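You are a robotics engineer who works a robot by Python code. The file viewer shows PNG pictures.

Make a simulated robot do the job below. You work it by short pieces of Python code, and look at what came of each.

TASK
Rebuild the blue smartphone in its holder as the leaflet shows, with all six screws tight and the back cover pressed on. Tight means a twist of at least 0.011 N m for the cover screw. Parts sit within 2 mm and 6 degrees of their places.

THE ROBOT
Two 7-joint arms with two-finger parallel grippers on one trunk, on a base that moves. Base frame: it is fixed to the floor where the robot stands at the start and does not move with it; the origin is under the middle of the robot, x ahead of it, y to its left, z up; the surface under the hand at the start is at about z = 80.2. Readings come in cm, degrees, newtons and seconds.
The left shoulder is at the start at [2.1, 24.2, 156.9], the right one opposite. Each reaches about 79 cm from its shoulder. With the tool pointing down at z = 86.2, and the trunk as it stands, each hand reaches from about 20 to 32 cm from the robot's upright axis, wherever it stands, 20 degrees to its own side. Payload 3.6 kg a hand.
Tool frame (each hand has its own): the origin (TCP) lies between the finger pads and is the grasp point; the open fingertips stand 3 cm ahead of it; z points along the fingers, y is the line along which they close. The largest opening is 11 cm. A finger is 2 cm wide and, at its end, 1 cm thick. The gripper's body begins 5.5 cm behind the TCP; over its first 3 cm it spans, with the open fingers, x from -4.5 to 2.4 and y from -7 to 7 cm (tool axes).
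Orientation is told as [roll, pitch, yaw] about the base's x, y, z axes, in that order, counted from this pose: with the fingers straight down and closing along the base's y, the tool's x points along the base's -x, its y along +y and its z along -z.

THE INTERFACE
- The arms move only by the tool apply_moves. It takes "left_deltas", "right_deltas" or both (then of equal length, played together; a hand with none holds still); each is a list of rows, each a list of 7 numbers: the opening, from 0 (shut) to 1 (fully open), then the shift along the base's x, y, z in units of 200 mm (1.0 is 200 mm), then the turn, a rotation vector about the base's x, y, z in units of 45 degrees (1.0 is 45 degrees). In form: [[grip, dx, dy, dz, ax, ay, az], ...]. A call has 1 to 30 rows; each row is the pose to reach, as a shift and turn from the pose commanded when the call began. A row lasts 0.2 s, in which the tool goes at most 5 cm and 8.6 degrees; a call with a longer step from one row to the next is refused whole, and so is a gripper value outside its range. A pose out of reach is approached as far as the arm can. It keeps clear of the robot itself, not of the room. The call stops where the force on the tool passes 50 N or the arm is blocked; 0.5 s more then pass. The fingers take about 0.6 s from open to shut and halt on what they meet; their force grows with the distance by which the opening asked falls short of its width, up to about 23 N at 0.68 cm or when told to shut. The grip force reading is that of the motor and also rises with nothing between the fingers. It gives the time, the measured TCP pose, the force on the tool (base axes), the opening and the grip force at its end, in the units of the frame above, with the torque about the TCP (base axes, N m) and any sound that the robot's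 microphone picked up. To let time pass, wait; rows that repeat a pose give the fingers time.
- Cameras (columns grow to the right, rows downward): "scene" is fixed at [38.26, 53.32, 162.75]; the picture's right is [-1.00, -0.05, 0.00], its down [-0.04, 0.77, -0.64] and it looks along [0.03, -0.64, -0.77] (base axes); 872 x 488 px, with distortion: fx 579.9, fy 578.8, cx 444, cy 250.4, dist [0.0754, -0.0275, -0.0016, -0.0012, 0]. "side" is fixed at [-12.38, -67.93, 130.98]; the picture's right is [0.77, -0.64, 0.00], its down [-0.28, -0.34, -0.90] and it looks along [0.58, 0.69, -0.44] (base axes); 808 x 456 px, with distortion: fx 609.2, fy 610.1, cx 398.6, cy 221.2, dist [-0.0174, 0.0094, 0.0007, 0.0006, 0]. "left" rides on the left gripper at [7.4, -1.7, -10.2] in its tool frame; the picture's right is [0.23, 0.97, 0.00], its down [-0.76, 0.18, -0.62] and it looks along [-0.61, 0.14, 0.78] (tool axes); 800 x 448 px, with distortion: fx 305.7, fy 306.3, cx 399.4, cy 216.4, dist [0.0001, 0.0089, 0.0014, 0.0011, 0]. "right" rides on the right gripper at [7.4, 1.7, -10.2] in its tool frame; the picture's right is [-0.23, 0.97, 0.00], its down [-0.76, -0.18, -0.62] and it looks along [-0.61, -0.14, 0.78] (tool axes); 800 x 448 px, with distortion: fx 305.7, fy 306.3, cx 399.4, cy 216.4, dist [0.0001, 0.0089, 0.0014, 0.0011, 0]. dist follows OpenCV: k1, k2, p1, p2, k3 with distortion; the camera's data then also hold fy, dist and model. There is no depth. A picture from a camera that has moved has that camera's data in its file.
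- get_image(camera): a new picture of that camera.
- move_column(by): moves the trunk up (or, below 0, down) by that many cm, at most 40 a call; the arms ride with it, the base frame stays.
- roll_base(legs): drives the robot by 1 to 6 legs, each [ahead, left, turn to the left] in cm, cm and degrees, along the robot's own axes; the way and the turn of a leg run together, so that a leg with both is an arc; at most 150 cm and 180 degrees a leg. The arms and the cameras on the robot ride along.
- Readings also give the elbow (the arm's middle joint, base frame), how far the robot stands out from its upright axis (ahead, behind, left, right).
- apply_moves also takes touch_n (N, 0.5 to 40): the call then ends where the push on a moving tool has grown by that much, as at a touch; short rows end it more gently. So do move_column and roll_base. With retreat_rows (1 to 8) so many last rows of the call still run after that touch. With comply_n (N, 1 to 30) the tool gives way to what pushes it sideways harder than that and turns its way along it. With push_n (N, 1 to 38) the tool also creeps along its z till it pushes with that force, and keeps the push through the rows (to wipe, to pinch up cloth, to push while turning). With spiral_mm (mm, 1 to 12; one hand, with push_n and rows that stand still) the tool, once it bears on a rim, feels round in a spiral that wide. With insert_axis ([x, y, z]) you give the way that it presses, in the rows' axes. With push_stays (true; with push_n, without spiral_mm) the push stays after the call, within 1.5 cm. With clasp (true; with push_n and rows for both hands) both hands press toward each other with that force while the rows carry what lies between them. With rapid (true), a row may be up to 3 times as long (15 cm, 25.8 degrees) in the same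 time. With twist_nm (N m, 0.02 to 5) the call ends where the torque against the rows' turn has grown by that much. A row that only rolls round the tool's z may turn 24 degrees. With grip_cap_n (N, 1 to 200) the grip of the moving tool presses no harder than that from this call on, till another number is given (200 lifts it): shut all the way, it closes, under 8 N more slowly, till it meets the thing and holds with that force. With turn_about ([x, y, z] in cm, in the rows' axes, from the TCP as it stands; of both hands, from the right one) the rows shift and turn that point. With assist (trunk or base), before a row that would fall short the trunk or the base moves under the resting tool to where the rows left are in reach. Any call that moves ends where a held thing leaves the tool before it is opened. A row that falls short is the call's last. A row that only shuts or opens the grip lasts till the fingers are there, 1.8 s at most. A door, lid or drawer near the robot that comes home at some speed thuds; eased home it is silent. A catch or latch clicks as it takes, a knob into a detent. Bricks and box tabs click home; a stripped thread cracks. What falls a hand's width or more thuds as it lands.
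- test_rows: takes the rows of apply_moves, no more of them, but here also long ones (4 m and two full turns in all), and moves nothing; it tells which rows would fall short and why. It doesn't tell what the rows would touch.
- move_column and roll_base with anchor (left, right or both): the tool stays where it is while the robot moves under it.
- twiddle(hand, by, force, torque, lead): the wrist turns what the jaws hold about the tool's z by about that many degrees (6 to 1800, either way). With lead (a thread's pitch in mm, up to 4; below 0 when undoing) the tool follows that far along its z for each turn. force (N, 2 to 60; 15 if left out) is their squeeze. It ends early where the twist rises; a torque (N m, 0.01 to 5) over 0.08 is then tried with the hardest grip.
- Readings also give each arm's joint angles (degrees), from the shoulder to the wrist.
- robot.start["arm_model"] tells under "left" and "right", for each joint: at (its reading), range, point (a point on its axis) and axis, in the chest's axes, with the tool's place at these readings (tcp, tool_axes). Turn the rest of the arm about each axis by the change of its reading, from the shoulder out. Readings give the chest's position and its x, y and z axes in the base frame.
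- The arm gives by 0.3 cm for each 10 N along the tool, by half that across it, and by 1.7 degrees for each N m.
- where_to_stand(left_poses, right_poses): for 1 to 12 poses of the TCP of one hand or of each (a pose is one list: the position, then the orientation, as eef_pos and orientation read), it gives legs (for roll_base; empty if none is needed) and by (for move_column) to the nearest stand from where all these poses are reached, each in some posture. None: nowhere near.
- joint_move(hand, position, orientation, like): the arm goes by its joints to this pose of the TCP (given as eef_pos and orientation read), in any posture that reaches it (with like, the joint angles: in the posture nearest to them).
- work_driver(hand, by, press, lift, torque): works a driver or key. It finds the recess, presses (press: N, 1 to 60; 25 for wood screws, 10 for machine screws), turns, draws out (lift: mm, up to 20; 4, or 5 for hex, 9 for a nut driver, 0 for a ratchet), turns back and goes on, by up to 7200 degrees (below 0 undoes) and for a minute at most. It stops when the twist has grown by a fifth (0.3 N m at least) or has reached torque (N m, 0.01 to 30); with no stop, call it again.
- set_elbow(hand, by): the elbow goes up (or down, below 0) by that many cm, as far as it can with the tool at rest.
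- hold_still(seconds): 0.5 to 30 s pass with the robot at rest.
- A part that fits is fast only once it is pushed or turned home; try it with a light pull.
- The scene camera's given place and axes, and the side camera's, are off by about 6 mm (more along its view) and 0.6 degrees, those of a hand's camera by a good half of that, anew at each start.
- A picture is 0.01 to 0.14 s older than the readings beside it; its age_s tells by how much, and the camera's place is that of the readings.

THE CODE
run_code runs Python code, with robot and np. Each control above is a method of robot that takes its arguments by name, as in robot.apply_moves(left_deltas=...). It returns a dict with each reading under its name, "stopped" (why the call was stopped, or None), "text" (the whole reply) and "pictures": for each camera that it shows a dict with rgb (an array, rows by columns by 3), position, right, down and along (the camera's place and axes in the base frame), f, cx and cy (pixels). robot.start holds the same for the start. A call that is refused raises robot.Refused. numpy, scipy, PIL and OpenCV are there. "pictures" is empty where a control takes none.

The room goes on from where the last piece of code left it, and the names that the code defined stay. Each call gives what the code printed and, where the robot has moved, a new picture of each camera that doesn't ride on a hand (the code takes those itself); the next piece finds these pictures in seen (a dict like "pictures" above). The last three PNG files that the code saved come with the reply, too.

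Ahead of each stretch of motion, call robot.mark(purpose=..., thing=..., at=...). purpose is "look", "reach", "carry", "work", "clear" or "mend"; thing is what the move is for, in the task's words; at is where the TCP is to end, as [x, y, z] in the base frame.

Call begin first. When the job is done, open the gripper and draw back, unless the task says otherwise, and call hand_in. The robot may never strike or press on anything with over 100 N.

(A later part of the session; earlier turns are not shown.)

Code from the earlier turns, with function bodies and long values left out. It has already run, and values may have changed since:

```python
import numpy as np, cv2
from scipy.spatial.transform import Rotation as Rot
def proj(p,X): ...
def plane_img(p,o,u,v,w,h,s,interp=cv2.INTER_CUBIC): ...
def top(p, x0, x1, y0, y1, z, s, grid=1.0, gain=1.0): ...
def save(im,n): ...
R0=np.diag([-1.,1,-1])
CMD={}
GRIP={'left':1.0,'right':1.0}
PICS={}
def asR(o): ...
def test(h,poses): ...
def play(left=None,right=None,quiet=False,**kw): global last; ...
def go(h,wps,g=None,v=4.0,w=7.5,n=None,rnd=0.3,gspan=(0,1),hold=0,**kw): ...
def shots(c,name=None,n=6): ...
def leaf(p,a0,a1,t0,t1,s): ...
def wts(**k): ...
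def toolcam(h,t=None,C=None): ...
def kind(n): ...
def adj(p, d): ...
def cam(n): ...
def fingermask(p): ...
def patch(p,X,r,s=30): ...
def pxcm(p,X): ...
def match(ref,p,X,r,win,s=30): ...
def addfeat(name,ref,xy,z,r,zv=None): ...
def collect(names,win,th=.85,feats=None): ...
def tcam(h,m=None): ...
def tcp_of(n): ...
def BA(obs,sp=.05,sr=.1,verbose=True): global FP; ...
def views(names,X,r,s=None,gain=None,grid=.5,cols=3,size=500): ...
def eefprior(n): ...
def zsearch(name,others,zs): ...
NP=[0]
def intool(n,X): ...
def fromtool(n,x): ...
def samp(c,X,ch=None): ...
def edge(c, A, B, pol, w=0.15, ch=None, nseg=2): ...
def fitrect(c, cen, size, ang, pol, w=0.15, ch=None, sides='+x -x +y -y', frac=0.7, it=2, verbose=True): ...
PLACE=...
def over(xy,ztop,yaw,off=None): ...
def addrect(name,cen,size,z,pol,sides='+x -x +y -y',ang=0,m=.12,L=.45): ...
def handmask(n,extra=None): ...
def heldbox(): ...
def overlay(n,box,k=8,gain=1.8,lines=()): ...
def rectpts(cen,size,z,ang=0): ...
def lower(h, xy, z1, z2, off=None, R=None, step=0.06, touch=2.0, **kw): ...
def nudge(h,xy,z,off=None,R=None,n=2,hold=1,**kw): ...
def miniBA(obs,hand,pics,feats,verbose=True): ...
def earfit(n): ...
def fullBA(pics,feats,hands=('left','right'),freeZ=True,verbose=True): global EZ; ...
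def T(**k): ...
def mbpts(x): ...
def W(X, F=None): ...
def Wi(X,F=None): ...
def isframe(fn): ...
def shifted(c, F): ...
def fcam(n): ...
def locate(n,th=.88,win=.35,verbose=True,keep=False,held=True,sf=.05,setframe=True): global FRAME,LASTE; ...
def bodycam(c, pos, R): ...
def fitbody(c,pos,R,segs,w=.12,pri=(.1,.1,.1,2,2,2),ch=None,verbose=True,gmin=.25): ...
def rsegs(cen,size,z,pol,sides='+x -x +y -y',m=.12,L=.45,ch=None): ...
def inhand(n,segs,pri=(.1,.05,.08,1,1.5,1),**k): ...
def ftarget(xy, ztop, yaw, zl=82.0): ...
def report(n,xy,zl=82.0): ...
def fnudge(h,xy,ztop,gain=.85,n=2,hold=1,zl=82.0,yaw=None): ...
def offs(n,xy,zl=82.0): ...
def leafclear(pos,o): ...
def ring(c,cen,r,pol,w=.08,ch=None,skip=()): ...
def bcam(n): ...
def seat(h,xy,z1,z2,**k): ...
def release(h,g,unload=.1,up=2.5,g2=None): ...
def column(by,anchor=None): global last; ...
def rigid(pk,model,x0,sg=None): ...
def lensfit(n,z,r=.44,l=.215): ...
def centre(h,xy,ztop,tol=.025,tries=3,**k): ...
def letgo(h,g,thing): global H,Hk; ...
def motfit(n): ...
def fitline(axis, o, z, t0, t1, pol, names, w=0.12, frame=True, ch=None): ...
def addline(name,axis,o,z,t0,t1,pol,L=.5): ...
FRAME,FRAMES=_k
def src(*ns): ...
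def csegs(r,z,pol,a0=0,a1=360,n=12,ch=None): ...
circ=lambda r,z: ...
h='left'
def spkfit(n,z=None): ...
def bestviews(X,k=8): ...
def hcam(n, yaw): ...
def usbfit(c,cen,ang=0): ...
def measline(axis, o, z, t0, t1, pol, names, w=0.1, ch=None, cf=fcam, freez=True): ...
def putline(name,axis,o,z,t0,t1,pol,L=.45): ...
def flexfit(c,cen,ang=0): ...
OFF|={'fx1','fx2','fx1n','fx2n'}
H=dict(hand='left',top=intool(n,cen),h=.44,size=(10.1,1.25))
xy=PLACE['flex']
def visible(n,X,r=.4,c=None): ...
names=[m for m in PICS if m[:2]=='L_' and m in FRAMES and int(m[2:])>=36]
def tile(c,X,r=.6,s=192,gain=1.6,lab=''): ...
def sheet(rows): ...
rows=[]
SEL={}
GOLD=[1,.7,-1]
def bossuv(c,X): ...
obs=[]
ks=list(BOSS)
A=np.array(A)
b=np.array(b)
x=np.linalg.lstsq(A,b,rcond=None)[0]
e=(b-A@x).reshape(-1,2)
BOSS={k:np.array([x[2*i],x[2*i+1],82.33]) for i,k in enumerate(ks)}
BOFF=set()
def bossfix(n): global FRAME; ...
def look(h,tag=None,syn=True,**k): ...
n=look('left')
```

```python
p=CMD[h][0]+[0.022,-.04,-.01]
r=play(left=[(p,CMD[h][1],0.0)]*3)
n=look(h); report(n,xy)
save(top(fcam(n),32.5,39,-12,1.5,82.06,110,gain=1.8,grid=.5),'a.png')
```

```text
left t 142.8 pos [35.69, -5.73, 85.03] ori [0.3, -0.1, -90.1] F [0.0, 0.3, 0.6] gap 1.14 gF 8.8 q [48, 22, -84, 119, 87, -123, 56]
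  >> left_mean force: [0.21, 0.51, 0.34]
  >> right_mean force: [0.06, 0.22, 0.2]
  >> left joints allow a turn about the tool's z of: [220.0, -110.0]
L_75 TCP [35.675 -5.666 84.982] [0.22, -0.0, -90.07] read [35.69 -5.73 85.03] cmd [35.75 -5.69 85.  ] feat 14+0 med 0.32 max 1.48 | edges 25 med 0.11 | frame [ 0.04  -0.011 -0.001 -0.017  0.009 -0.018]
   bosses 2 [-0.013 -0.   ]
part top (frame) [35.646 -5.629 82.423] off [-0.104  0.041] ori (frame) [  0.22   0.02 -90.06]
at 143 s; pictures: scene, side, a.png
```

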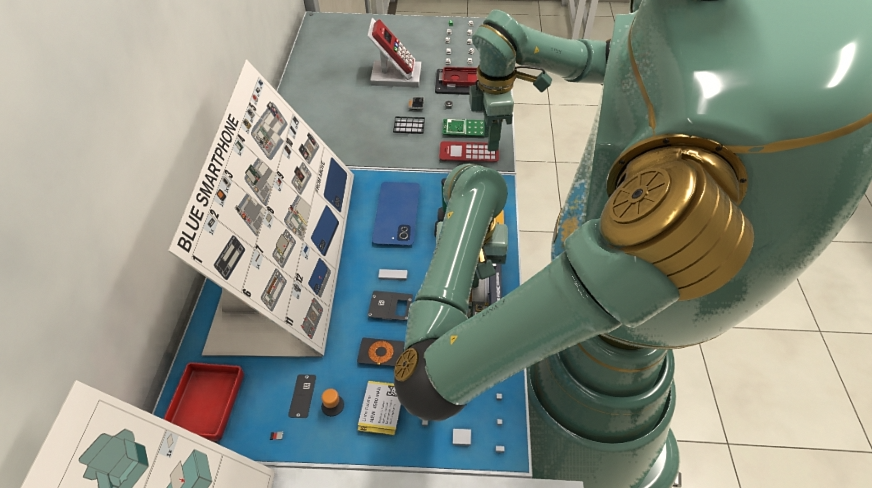

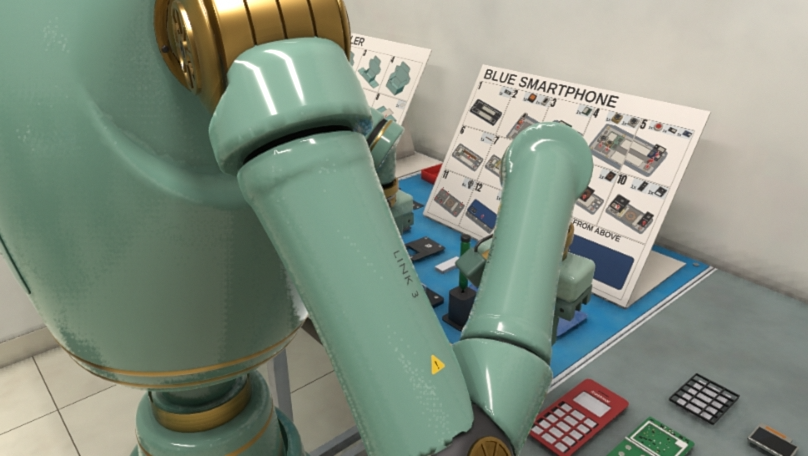

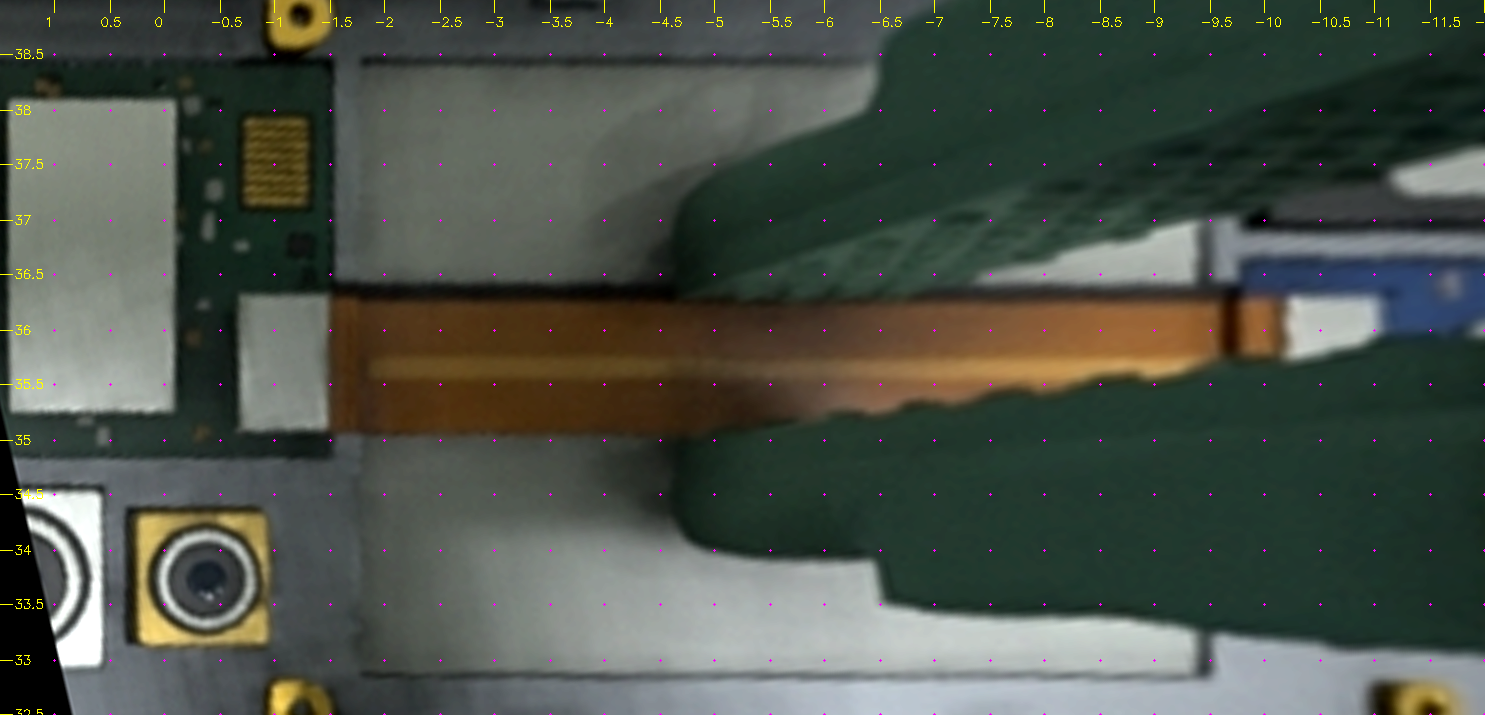

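```python
p=CMD[h][0]+[0.085,-.03,.02]
r=play(left=[(p,CMD[h][1],0.0)]*3)
n=look(h); report(n,xy)
```

```text
left t 143.6 pos [35.78, -5.82, 84.87] ori [0.2, 0.0, -90.1] F [-0.7, -0.1, 2.5] gap 1.14 gF 8.7 q [48, 22, -84, 119, 87, -123, 56]
  >> left_mean force: [-0.32, 0.95, 1.51]
  >> right_mean force: [-0.03, 0.14, -0.15]
  >> left joints allow a turn about the tool's z of: [220.0, -110.0]
L_76 TCP [35.701 -5.758 84.98 ] [0.21, 0.04, -90.1] read [35.78 -5.82 84.87] cmd [35.76 -5.7  85.  ] feat 15+0 med 0.43 max 1.47 | edges 26 med 0.07 | frame [ 0.038 -0.012 -0.001 -0.017  0.009 -0.032]
   bosses 2 [-0.016 -0.004]
part top (frame) [35.673 -5.717 82.422] off [-0.077 -0.047] ori (frame) [  0.22   0.06 -90.07]
at 144 s; pictures: scene, side
```

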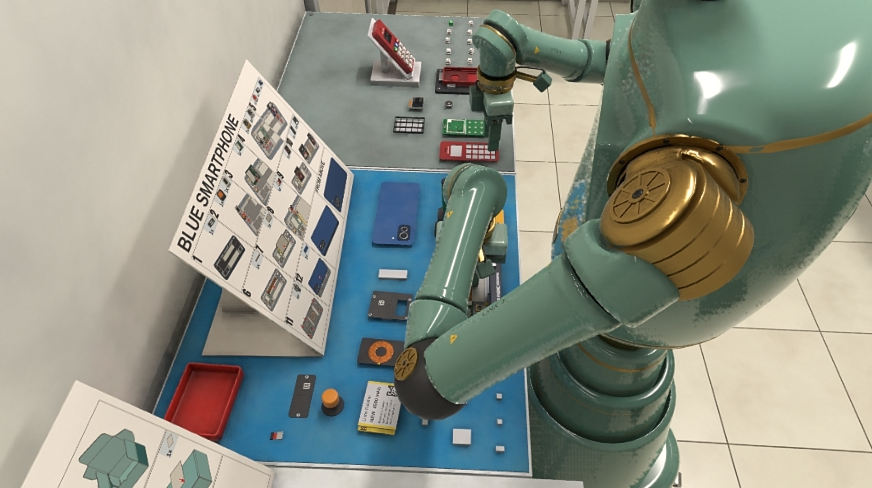

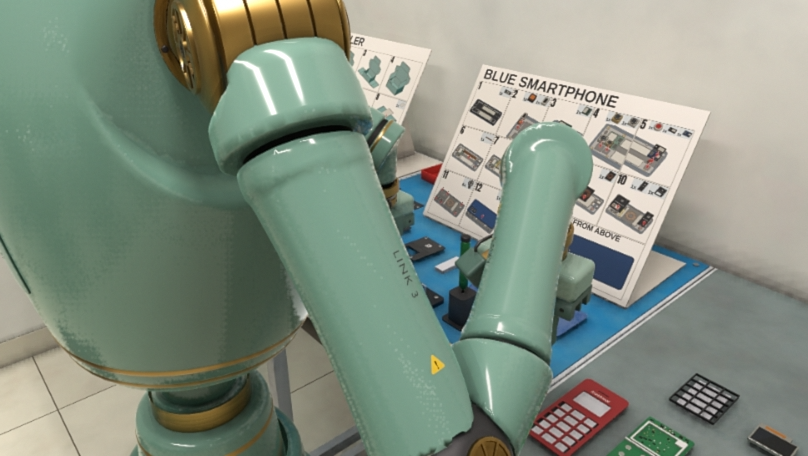

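```python
p=CMD[h][0]+[0.055,.02,.05]
r=play(left=[(p,CMD[h][1],0.0)]*3)
n=look(h); report(n,xy)
```

```text
left t 144.3 pos [35.85, -5.9, 85.13] ori [0.3, -0.1, -90.1] F [0.3, -0.5, 0.8] gap 1.14 gF 8.7 q [48, 22, -83, 119, 87, -123, 55]
  >> left_mean force: [0.24, 0.16, 0.39]
  >> right_mean force: [-0.18, 0.02, -0.43]
  >> left joints allow a turn about the tool's z of: [220.0, -110.0]
L_77 TCP [35.839 -5.767 85.05 ] [0.22, 0.0, -90.08] read [35.85 -5.9  85.13] cmd [35.76 -5.74 85.03] feat 15+0 med 0.45 max 1.50 | edges 24 med 0.07 | frame [ 0.04  -0.015 -0.001 -0.013  0.007 -0.044]
   bosses 2 [-0.01  0.  ]
part top (frame) [35.81  -5.727 82.491] off [ 0.06  -0.057] ori (frame) [  0.22   0.02 -90.03]
at 144 s; pictures: scene, side
```

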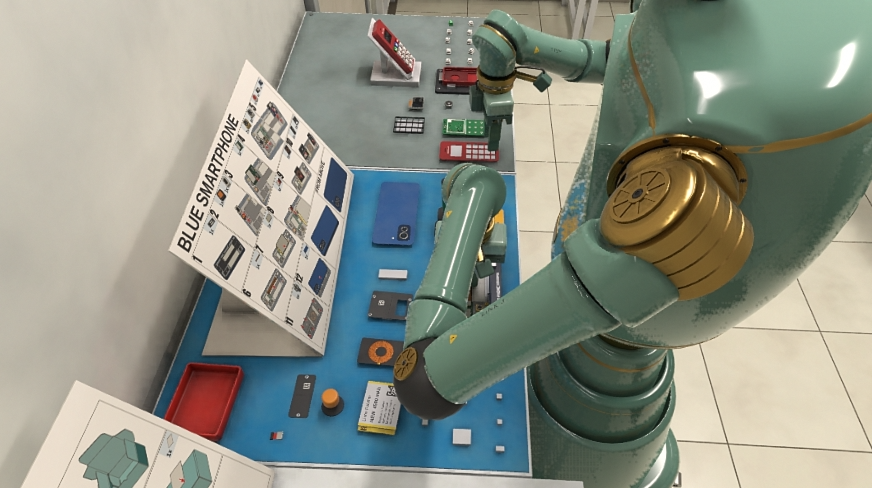

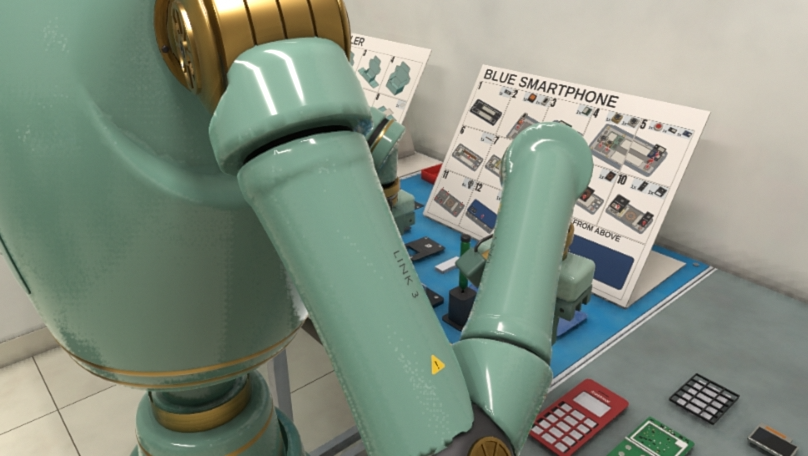

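```python
p=CMD[h][0]+[-0.045,.04,-.02]
r=play(left=[(p,CMD[h][1],0.0)]*2)
n=look(h); report(n,xy); o=offs(n,xy); print(o)
if abs(o[0])<.05 and abs(o[1])<.07:
    letgo('left',.145,'flex cable')
    OFF|={'e_ch'}
    n=look(h)
    for z in (82.3,):
        fitrect(fcam(n),[35.75,-1.02,z],(1.21,.8),0,-1,ch=[.5,.5,0],frac=.6)
    save(top(fcam(n),32.5,39,-12,1.5,81.92,110,gain=1.8,grid=.5),'a.png')
```

```text
left t 144.8 pos [35.85, -5.89, 85.13] ori [0.3, -0.1, -90.1] F [-0.7, 0.1, 0.7] gap 1.14 gF 8.7 q [48, 22, -83, 119, 87, -123, 55]
  >> left joints allow a turn about the tool's z of: [220.0, -110.0]
L_78 TCP [35.836 -5.762 85.051] [0.22, -0.0, -90.08] read [35.85 -5.89 85.13] cmd [35.79 -5.73 85.03] feat 15+0 med 0.47 max 1.60 | edges 25 med 0.07 | frame [ 0.041 -0.015 -0.001 -0.012  0.007 -0.053]
   bosses 2 [-0.013  0.   ]
part top (frame) [35.805 -5.723 82.492] off [ 0.055 -0.053] ori (frame) [  0.23   0.01 -90.03]
[ 0.05531911 -0.05297196]
at 145 s; pictures: scene, side
```

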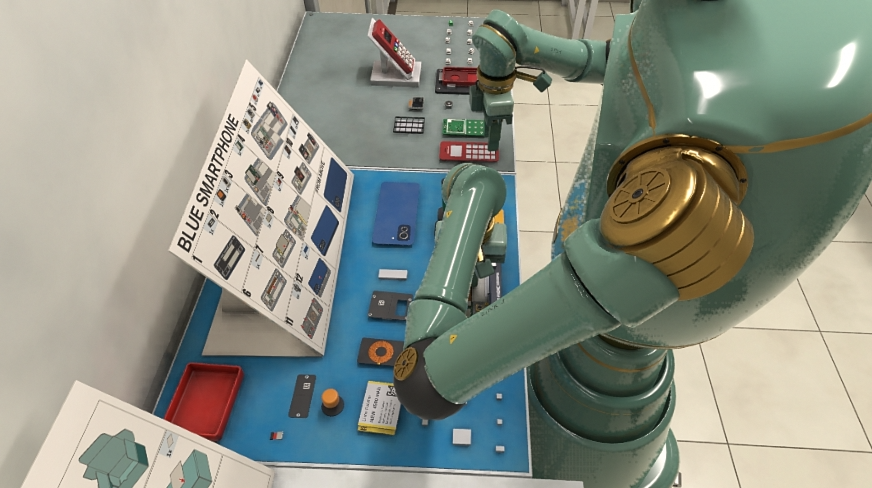

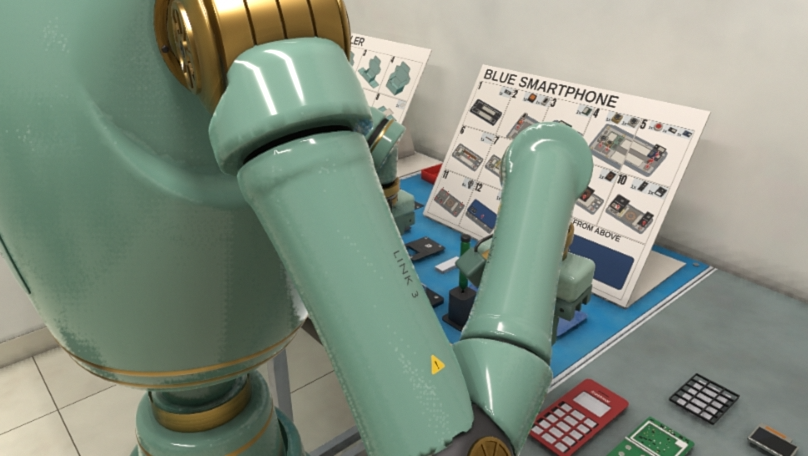

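```python
letgo('left',.145,'flex cable')
OFF|={'e_ch'}
n=look(h)
fitrect(fcam(n),[35.78,-1.05,82.3],(1.21,.8),0,-1,ch=[.5,.5,0],frac=.6)
save(top(fcam(n),32.5,39,-12,1.5,81.92,110,gain=1.8,grid=.5),'a.png')
```

```text
left t 145.6 pos [35.71, -5.67, 84.95] ori [0.3, -0.1, -90.1] F [0.7, -0.2, -0.6] gap 1.64 gF 0.1 q [48, 22, -84, 119, 87, -123, 55]
  >> left_mean force: [-0.11, 0.31, 0.4]
  >> right_mean force: [-0.06, -0.26, 0.01]
  >> left joints allow a turn about the tool's z of: [220.0, -110.0]
L_79 TCP [35.746 -5.678 85.014] [0.26, -0.01, -90.08] read [35.71 -5.67 84.95] cmd [35.84 -5.76 85.05] feat 15+0 med 0.47 max 1.62 | edges 22 med 0.10 | frame [ 0.035 -0.014 -0.001 -0.014  0.009 -0.06 ]
   bosses 2 [-0.014  0.   ]
rect [35.812 -1.07  82.3  ] [1.193 0.783] -0.19 res 0.004
at 146 s; pictures: scene, side, a.png
```

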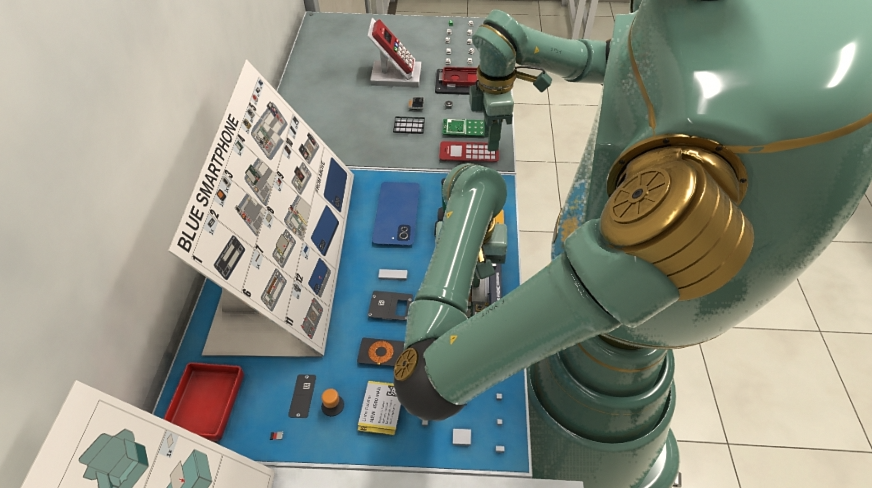

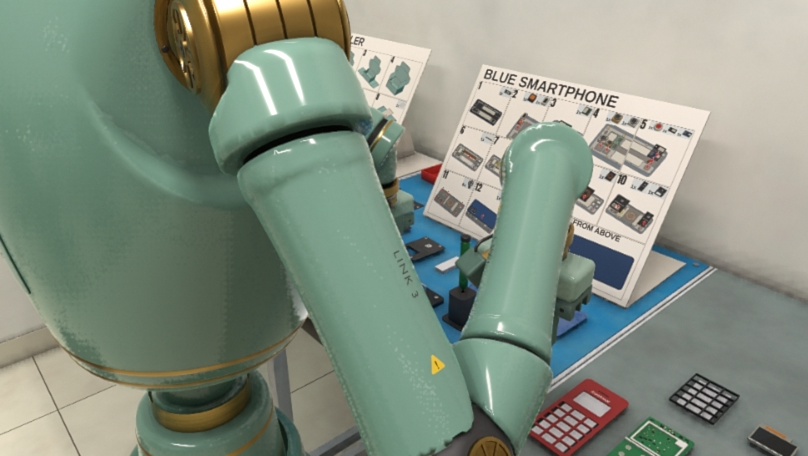

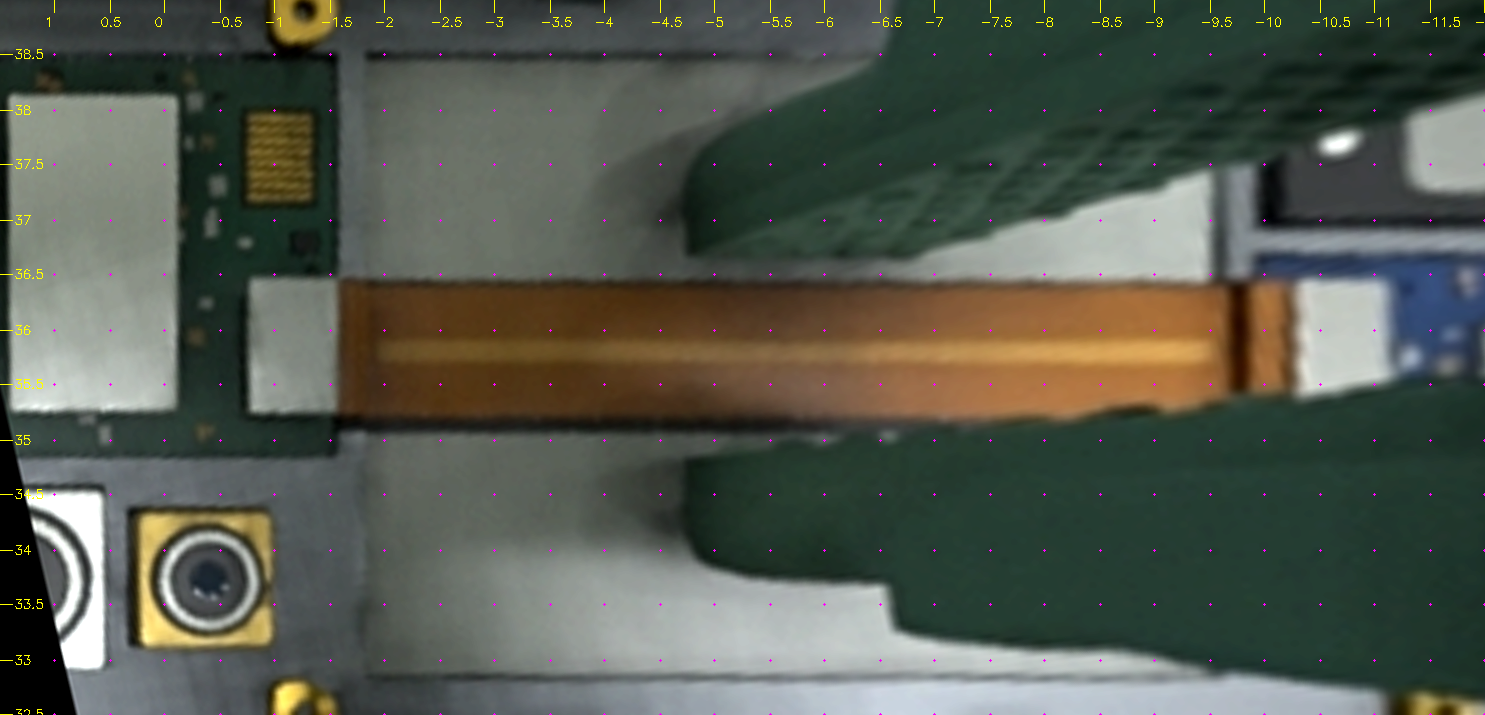

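```python
c=fcam(n)
for z in (82.2,82.3,82.4):
    a=measline(1,-10.0,z,35.8,36.3,-1,[n],w=.2,ch=[0,0,1]) if False else None
    out=[]
    for y0,pol in ((-.68,-1),(-1.47,1),(-9.97,-1),(-10.77,1)):
        A,B=np.array([35.75,y0,z]),np.array([36.3,y0,z]); P_,g=edge(c,A,B,pol,.2,[0,.3,1] if y0>-10.5 else [1,.5,0],1)[0]; out.append(round(P_[1],3))
    print(z,out,(out[0]+out[1]-out[2]-out[3])/2)
c0=cam('L_72'); out=[]
for y0,pol in ((21.67,-1),(20.88,1),(12.38,-1),(11.58,1)):
    A,B=np.array([41.95,y0,81.27]),np.array([42.2,y0,81.27]); P_,g=edge(c0,A,B,pol,.2,[0,.3,1] if 12<y0<21 else [1,.5,0],1)[0]; out.append(round(P_[1],3))
print(out,(out[0]+out[1]-out[2]-out[3])/2)
ims=[top(cam(m),44,53,11.5,22.5,81.31,70,grid=1,gain=1.3) for m in ('L_57','L_70')]
save(np.hstack(ims),'a.png')
save(np.vstack([np.hstack([leaf(PICS['Leaf1'],0,20,6,16,70)])]),'b.png')
```

```text
82.2 [np.float64(-0.7), np.float64(-1.494), np.float64(-10.032), np.float64(-10.842)] 9.34
82.3 [np.float64(-0.679), np.float64(-1.466), np.float64(-9.939), np.float64(-10.743)] 9.2685
82.4 [np.float64(-0.658), np.float64(-1.439), np.float64(-9.846), np.float64(-10.644)] 9.1965
[np.float64(21.668), np.float64(20.875), np.float64(12.395), np.float64(11.587)] 9.2805
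at 146 s; pictures: a.png, b.png
```

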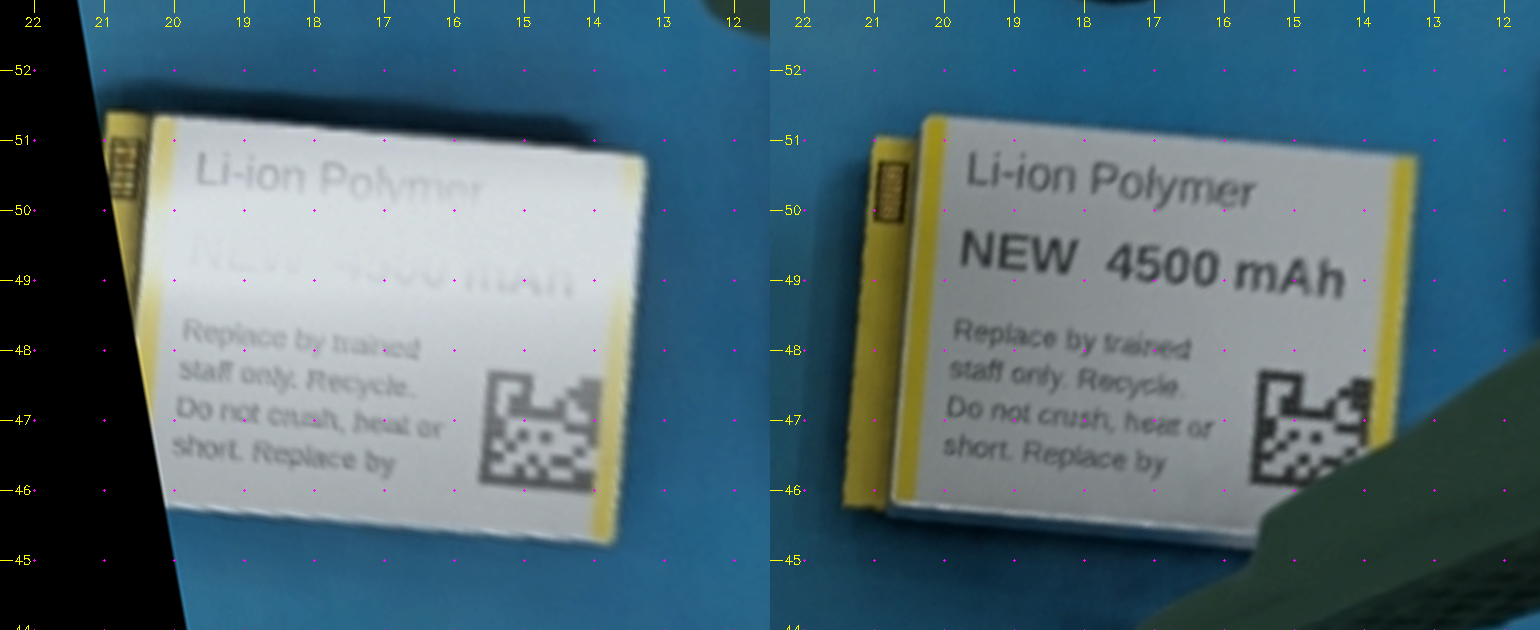

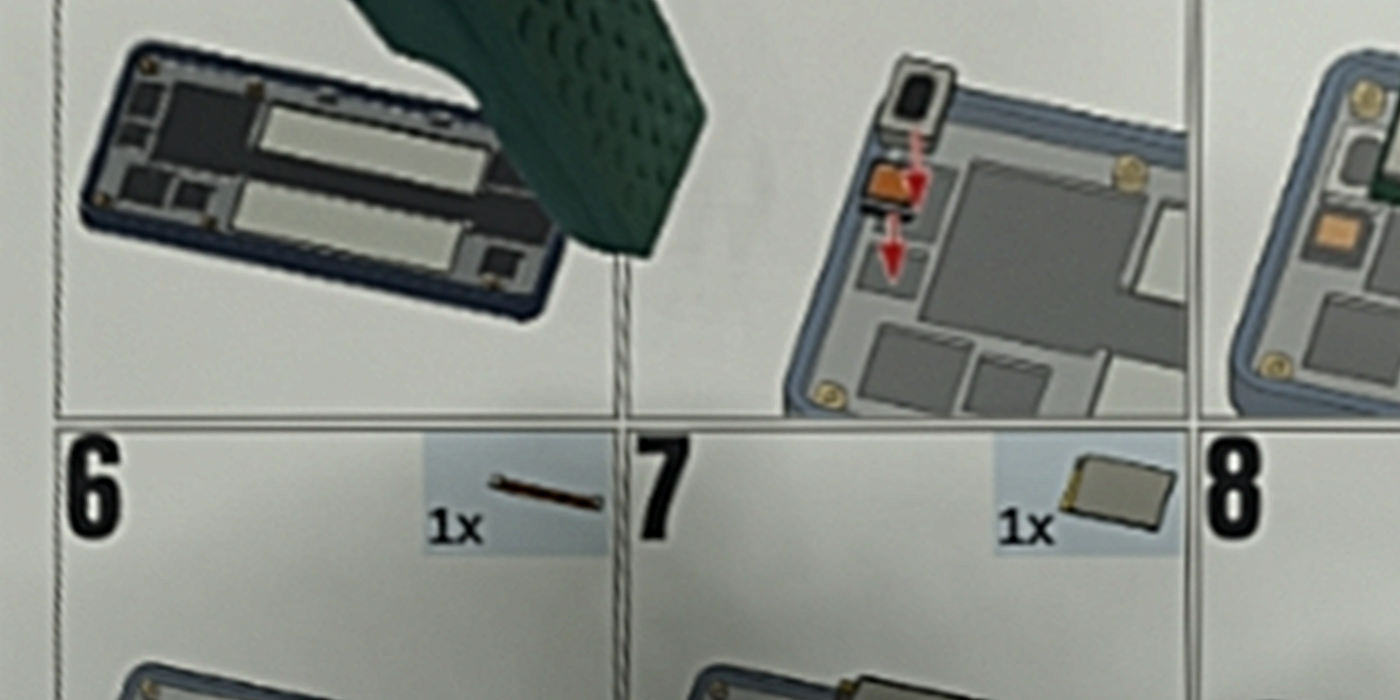

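```python
pk={}
for m in ('L_57','L_70','L_71','L_72'):
    cen,sz,an=fitrect(cam(m),[48.3,17.01,81.31],(5.55,7.07),-4.7,-1,ch=[1,0,0],frac=.6,sides='+x -x +y -y' if m!='L_57' else '+x -x -y'); pk[m]=proj(cam(m),cen)
cb=bodycam(cam('L_71'),np.array([48.3,17.01,81.31]),Rot.from_euler('z',-4.7,degrees=True).as_matrix())
BB=lambda m: bodycam(cam(m),np.array([48.3,17.01,81.31]),Rot.from_euler('z',-4.7,degrees=True).as_matrix())
ms=['L_57','L_70','L_71','L_72','L_58','L_61','L_30']
print('tab +y'); measline(1,4.15,-.37,-2.2,1.5,-1,ms,cf=BB,ch=[1,.5,-1],w=.15)
print('body +y'); measline(1,3.53,0,-2.2,1.5,-1,ms,cf=BB,ch=[0,0,1],w=.15)
print('body -y'); measline(1,-3.53,0,-2.2,2.2,1,ms,cf=BB,ch=[1,0,0],w=.15)
print('body +x'); measline(0,2.775,0,-3,3,-1,ms,cf=BB,ch=[1,0,0],w=.15)
print('body -x'); measline(0,-2.775,0,-3,3,1,ms,cf=BB,ch=[1,0,0],w=.15)
save(np.hstack([top(BB(m),-3.5,3.5,-4.2,4.8,0,80,grid=.5,gain=1.3) for m in ('L_57','L_71')]),'a.png')
save(np.vstack([top(fcam(m),32.3,39,-10.3,-1,82.06,110,grid=.5,gain=1.3) for m in ('L_53','L_79')]),'b.png')
```

```text
rect [48.297 17.011 81.31 ] [5.592 7.07 ] -4.8 res 0.004
rect [48.273 17.015 81.31 ] [5.608 7.088] -4.91 res 0.001
rect [48.291 17.027 81.31 ] [5.601 7.088] -4.96 res 0.001
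rect [48.29  17.032 81.31 ] [5.601 7.086] -4.93 res 0.003
tab +y
[('L_70', np.float64(4.162), np.float64(0.18), 8), ('L_71', np.float64(4.179), np.float64(0.19), 8), ('L_72', np.float64(4.182), np.float64(0.19), 8)]
 -> o 4.166 z -0.415 res [ 0.012 -0.005 -0.008]
body +y
[('L_57', np.float64(3.536), np.float64(0.15), 2), ('L_70', np.float64(3.56), np.float64(0.23), 8), ('L_71', np.float64(3.574), np.float64(0.24), 8), ('L_72', np.float64(3.578), np.float64(0.24), 8)]
 -> o 3.500 z -0.292 res [ 0.007  0.006 -0.004 -0.009]
body -y
[('L_57', np.float64(-3.534), np.float64(0.49), 9), ('L_70', np.float64(-3.545), np.float64(0.76), 5), ('L_71', np.float64(-3.531), np.float64(0.8), 5), ('L_72', np.float64(-3.523), np.float64(0.8), 7), ('L_58', np.float64(-3.526), np.float64(0.81), 4), ('L_61', np.float64(-3.519), np.float64(0.92), 1), ('L_30', np.float64(-3.536), np.float64(-0.77), 1)]
 -> o -3.534 z -0.005 res [ 0.003  0.016  0.002 -0.006 -0.003 -0.01  -0.002]
body +x
[('L_57', np.float64(2.791), np.float64(0.17), 13), ('L_70', np.float64(2.779), np.float64(-0.85), 13), ('L_71', np.float64(2.791), np.float64(-0.9), 13), ('L_72', np.float64(2.789), np.float64(-0.9), 13), ('L_58', np.float64(2.752), np.float64(1.04), 10), ('L_61', np.float64(2.752), np.float64(1.17), 5), ('L_30', np.float64(2.758), np.float64(-0.17), 10)]
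 -> o 2.772 z 0.016 res [-0.022  0.007 -0.004 -0.003  0.004  0.001  0.017]
body -x
[('L_57', np.float64(-2.796), np.float64(0.44), 12), ('L_70', np.float64(-2.828), np.float64(-0.43), 8), ('L_71', np.float64(-2.804), np.float64(-0.46), 7), ('L_72', np.float64(-2.809), np.float64(-0.46), 10)]
 -> o -2.805 z -0.019 res [-0.     0.015 -0.009 -0.005]
at 146 s; pictures: a.png, b.png
```

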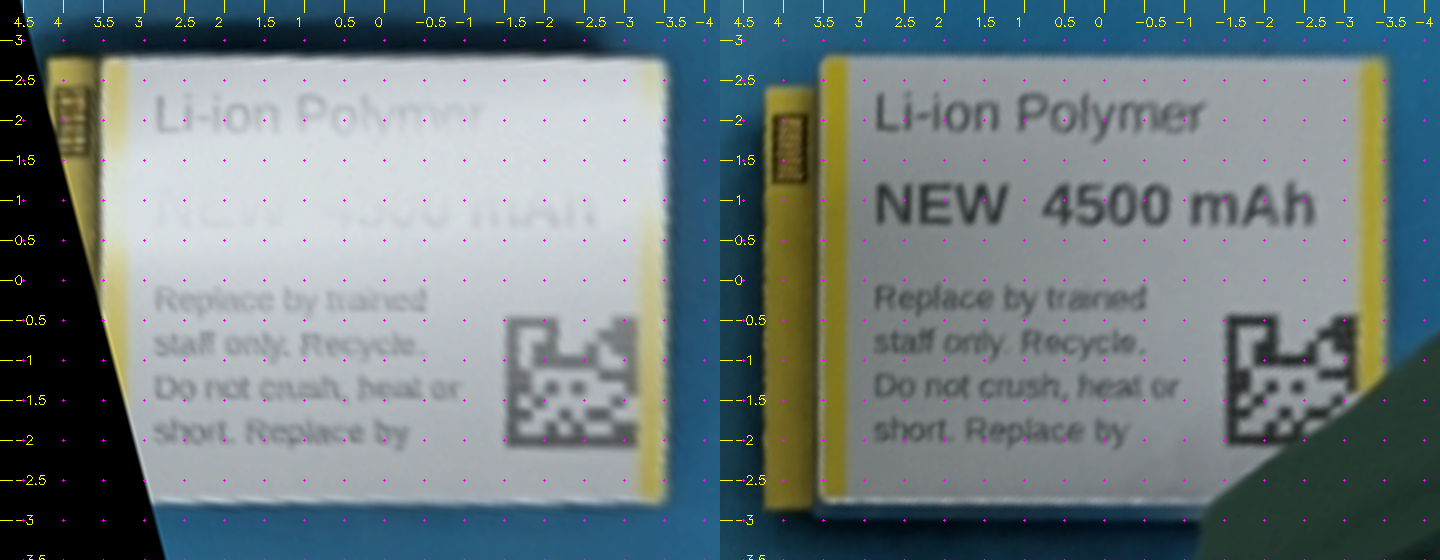

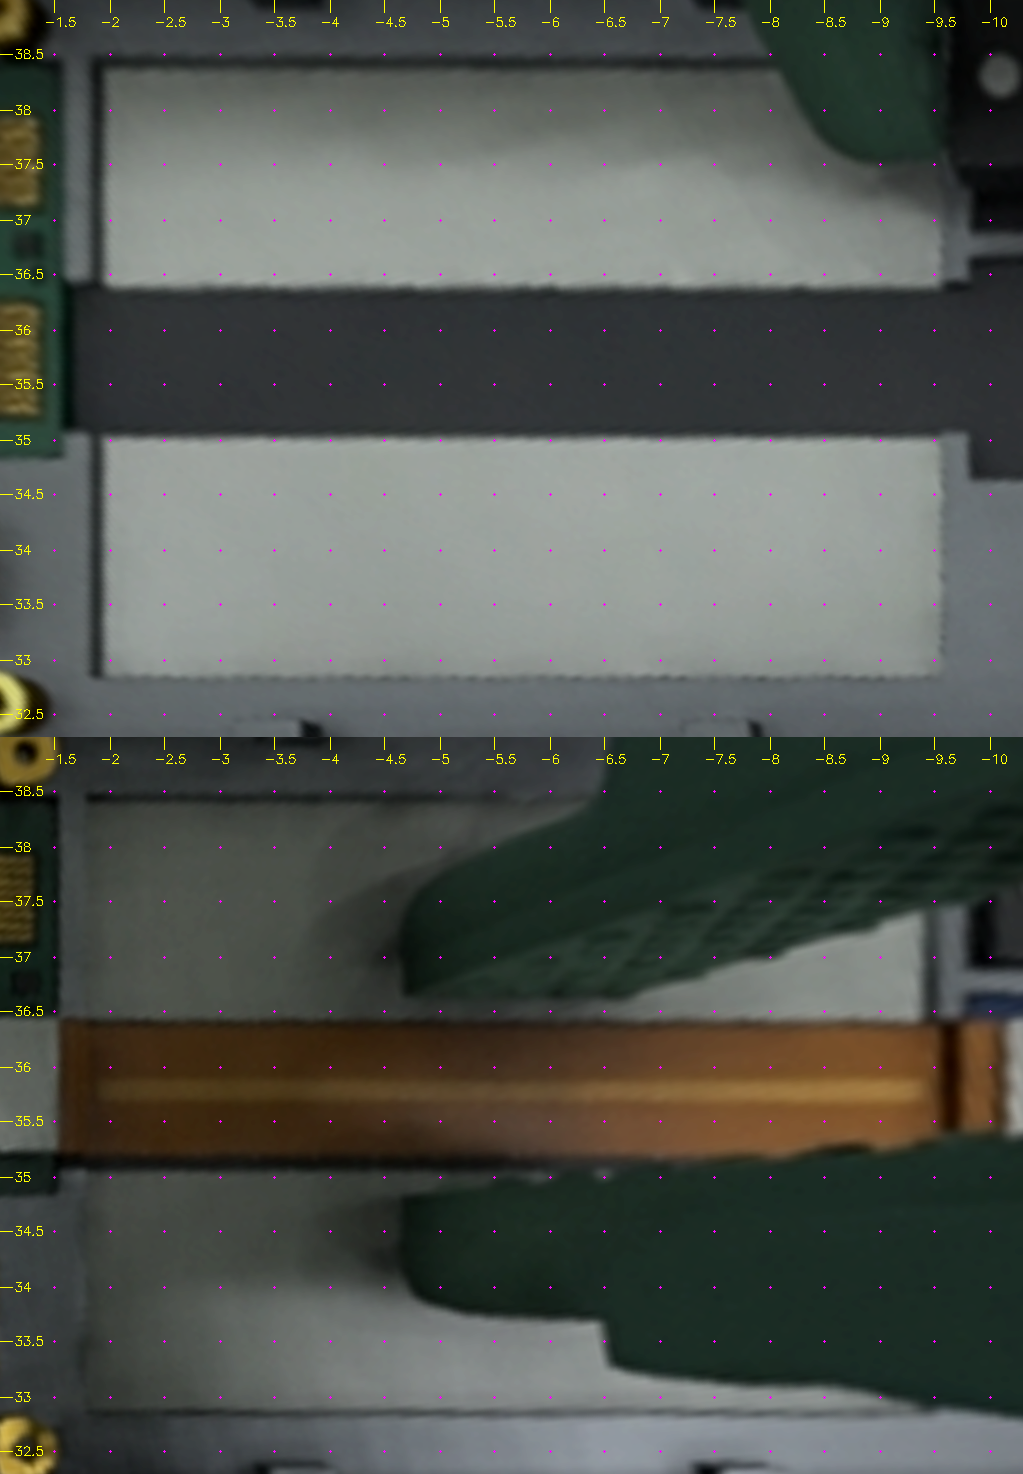

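```python
PLACE['bat']=(35.665,-6.01)
wps=[([35.9,-5.4,88.3],-88),([47.8,16,88.3],-8),([48.29,17.02,85.0],-4.9)]
t_=test('left',wps+[([48.29,17.02,84.1],-4.9)]); print(t_)
if t_.startswith('every'):
    robot.mark(purpose='reach',thing='new battery',at=[48.29,17.02,84.18])
    r=go('left',wps,g=.735,gspan=(.2,.7),hold=1)
    n=look('left')
    fitrect(cam(n),[48.29,17.02,81.31],(5.59,7.08),-4.9,-1,ch=[1,0,0],frac=.4,sides='+x -x')
    save(np.clip(PICS[n]['rgb']*1.5,0,255).astype(np.uint8),'b.png')
    save(top(cam(n),44,53,11.5,22.5,81.31,90,grid=1,gain=1.3),'a.png')
```

```text
every row is in reach
  left t 149.2 pos [48.39, 16.89, 85.03] ori [-0.2, 0.3, -4.8] F [-0.5, -0.6, 0.7] gap 8.1 gF 0.1 q [41, 62, -64, 118, 87, -96, 90]
  >> left joints allow a turn about the tool's z of: [260.0, -80.0]
L_80 TCP [48.412 17.004 85.06 ] [-0.24, 0.3, -4.8] read [48.39 16.89 85.03] cmd [48.29 17.02 85.  ] feat 4+0 med 0.36 max 0.43
rect [48.283 17.021 81.31 ] [5.56 7.08] -4.83 res 0.001
at 149 s; pictures: scene, side, b.png, a.png
```

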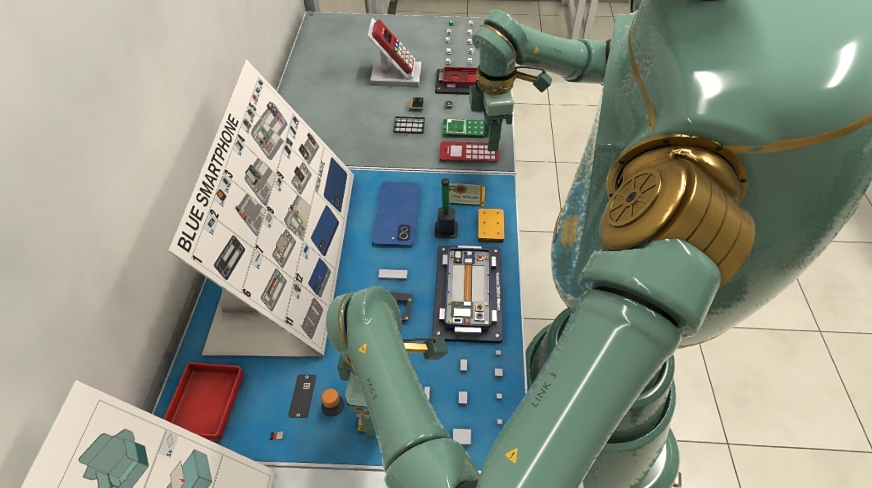

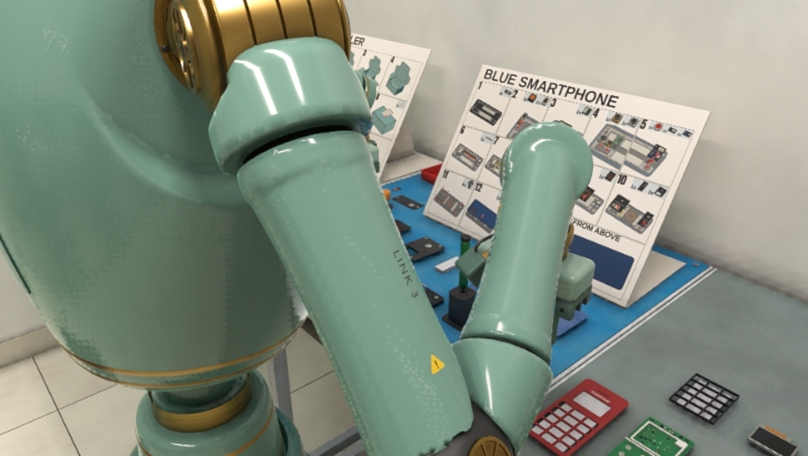

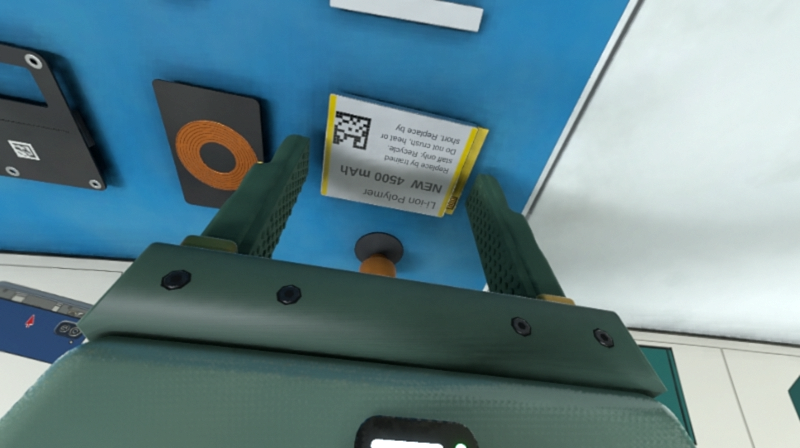

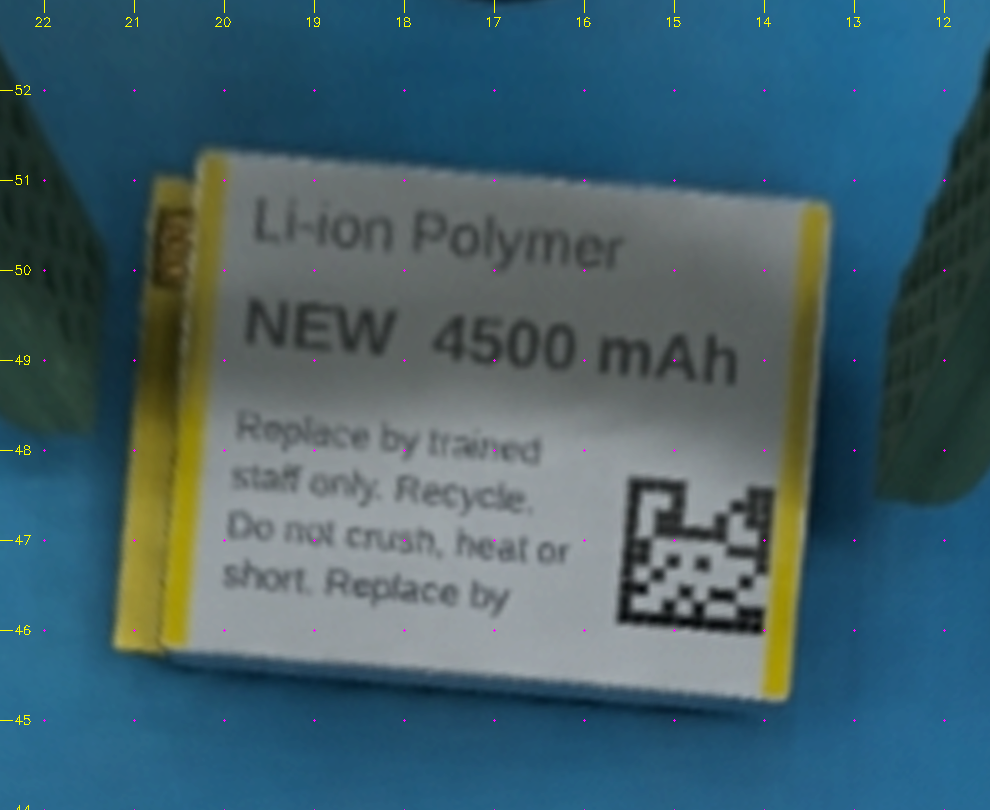

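```python
r=go('left',[([48.33,17.02,84.19],-4.85)],n=3,hold=1)
n=look('left')
```

```text
left t 150.0 pos [48.45, 16.89, 84.14] ori [0.5, -0.2, -4.8] F [-0.9, 0.3, -0.6] gap 8.1 gF 0.0 q [40, 61, -64, 117, 85, -96, 90]
  >> left joints allow a turn about the tool's z of: [260.0, -80.0]
L_81 TCP [48.344 16.905 84.115] [0.47, -0.21, -4.86] read [48.45 16.89 84.14] cmd [48.33 17.02 84.19] feat 3+0 med 0.05 max 0.46
at 150 s; pictures: scene, side
```

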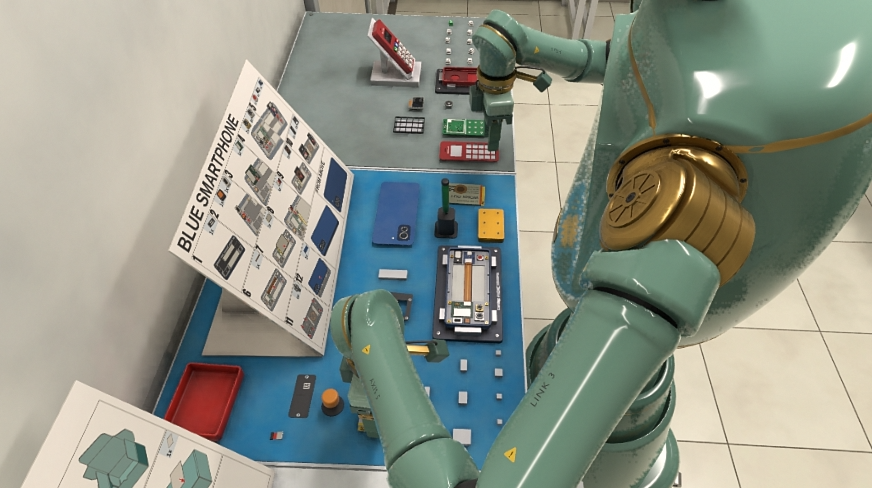

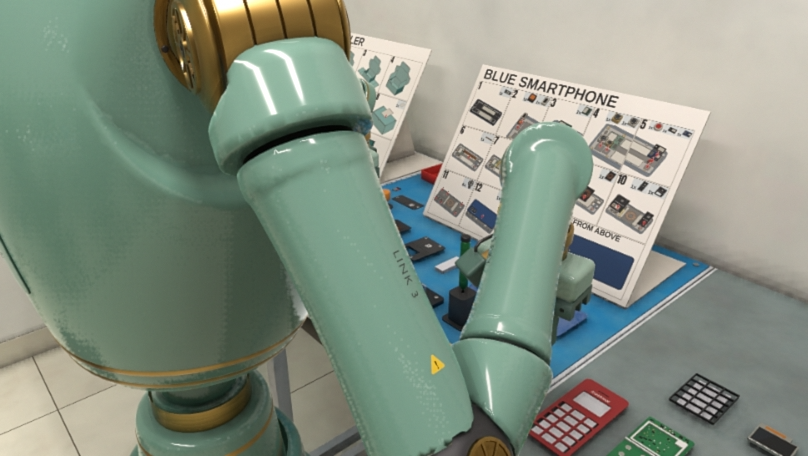

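```python
Rg=asR([.2,-.08,-4.85]); pg=np.array([48.32,16.99,84.175])
r=play(left=[(pg,Rg,GRIP[h]),(pg,Rg,0.0),(pg,Rg,0.0),(pg,Rg,0.0)],grip_cap_n=10)
OFF|={'bq','bt','bqn'}
n=look(h)
def batfit(c,cen,ang=0):
    segs=rsegs((0,0),(5.57,7.07),0,-1,'+x -x',ch=[1,0,0])
    for y0,y1 in ((1.35,2.65),(-2.65,-1.35)):
        for sg in (1,-1):
            for a,b in zip(np.linspace(y0,y1,4)[:-1],np.linspace(y0,y1,4)[1:]):
                segs.append((np.array([a,sg*3.2,0]),np.array([b,sg*3.2,0]),-sg,[0,0,1]))
    return fitbody(c,cen,Rot.from_euler('z',ang,degrees=True).as_matrix(),segs,pri=(.2,.2,.01,.2,.2,1))
for m in ('L_71','L_80'):
    cb=bodycam(cam(m),np.array([48.285,17.02,81.31]),Rot.from_euler('z',-4.85,degrees=True).as_matrix())
    print([round(edge(cb,[-2.6,y,0],[-1.3,y,0],pol,.15,ch,1)[0][0][1],3) for y,pol,ch in ((3.2,-1,[0,0,1]),(-3.2,1,[0,0,1]),(-3.53,1,[1,0,0]))])
p,R=batfit(cam(n),[48.285,17.02,81.31],-4.85); print(p,Rot.from_matrix(R).as_euler('xyz',degrees=True))
H=dict(hand='left',top=intool(n,p),h=.48,size=(5.57,7.07)); print(H, Rot.from_matrix(R0@tcp_of(n)[1].T@R).as_euler('xyz',degrees=True))
save(top(cam(n),44,53,11.5,22.5,81.31,90,grid=1,gain=1.6),'a.png')
```

```text
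left t 151.5 pos [48.11, 17.02, 84.33] ori [0.1, 0.0, -4.8] F [0.3, 0.1, 0.4] gap 7.07 gF 8.4 q [40, 62, -64, 118, 85, -95, 89]
  >> left_mean force: [0.45, 0.05, -0.38]
  >> right_mean force: [-0.19, -0.33, 0.08]
  >> left joints allow a turn about the tool's z of: [260.0, -80.0]
L_82 TCP [48.2   17.049 84.23 ] [0.05, -0.03, -4.85] read [48.11 17.02 84.33] cmd [48.32 16.99 84.18] feat 2+0 med 0.27 max 0.40
[np.float64(3.212), np.float64(-3.065), np.float64(-3.376)]
[np.float64(3.204), np.float64(-3.258), np.float64(-3.538)]
body shift [ 0.056 -0.003  0.022  0.295 -0.268  0.123] edges 42 med 0.08 max 1.60
[48.3404124  17.01236839 81.33240973] [ 0.29519553 -0.26825107 -4.72732307]
{'hand': 'left', 'top': array([-0.1416641 , -0.02785088,  2.89755659]), 'h': 0.48, 'size': (5.57, 7.07)} [ 0.24121541 -0.2382895   0.11992393]
at 152 s; pictures: scene, side, a.png
```

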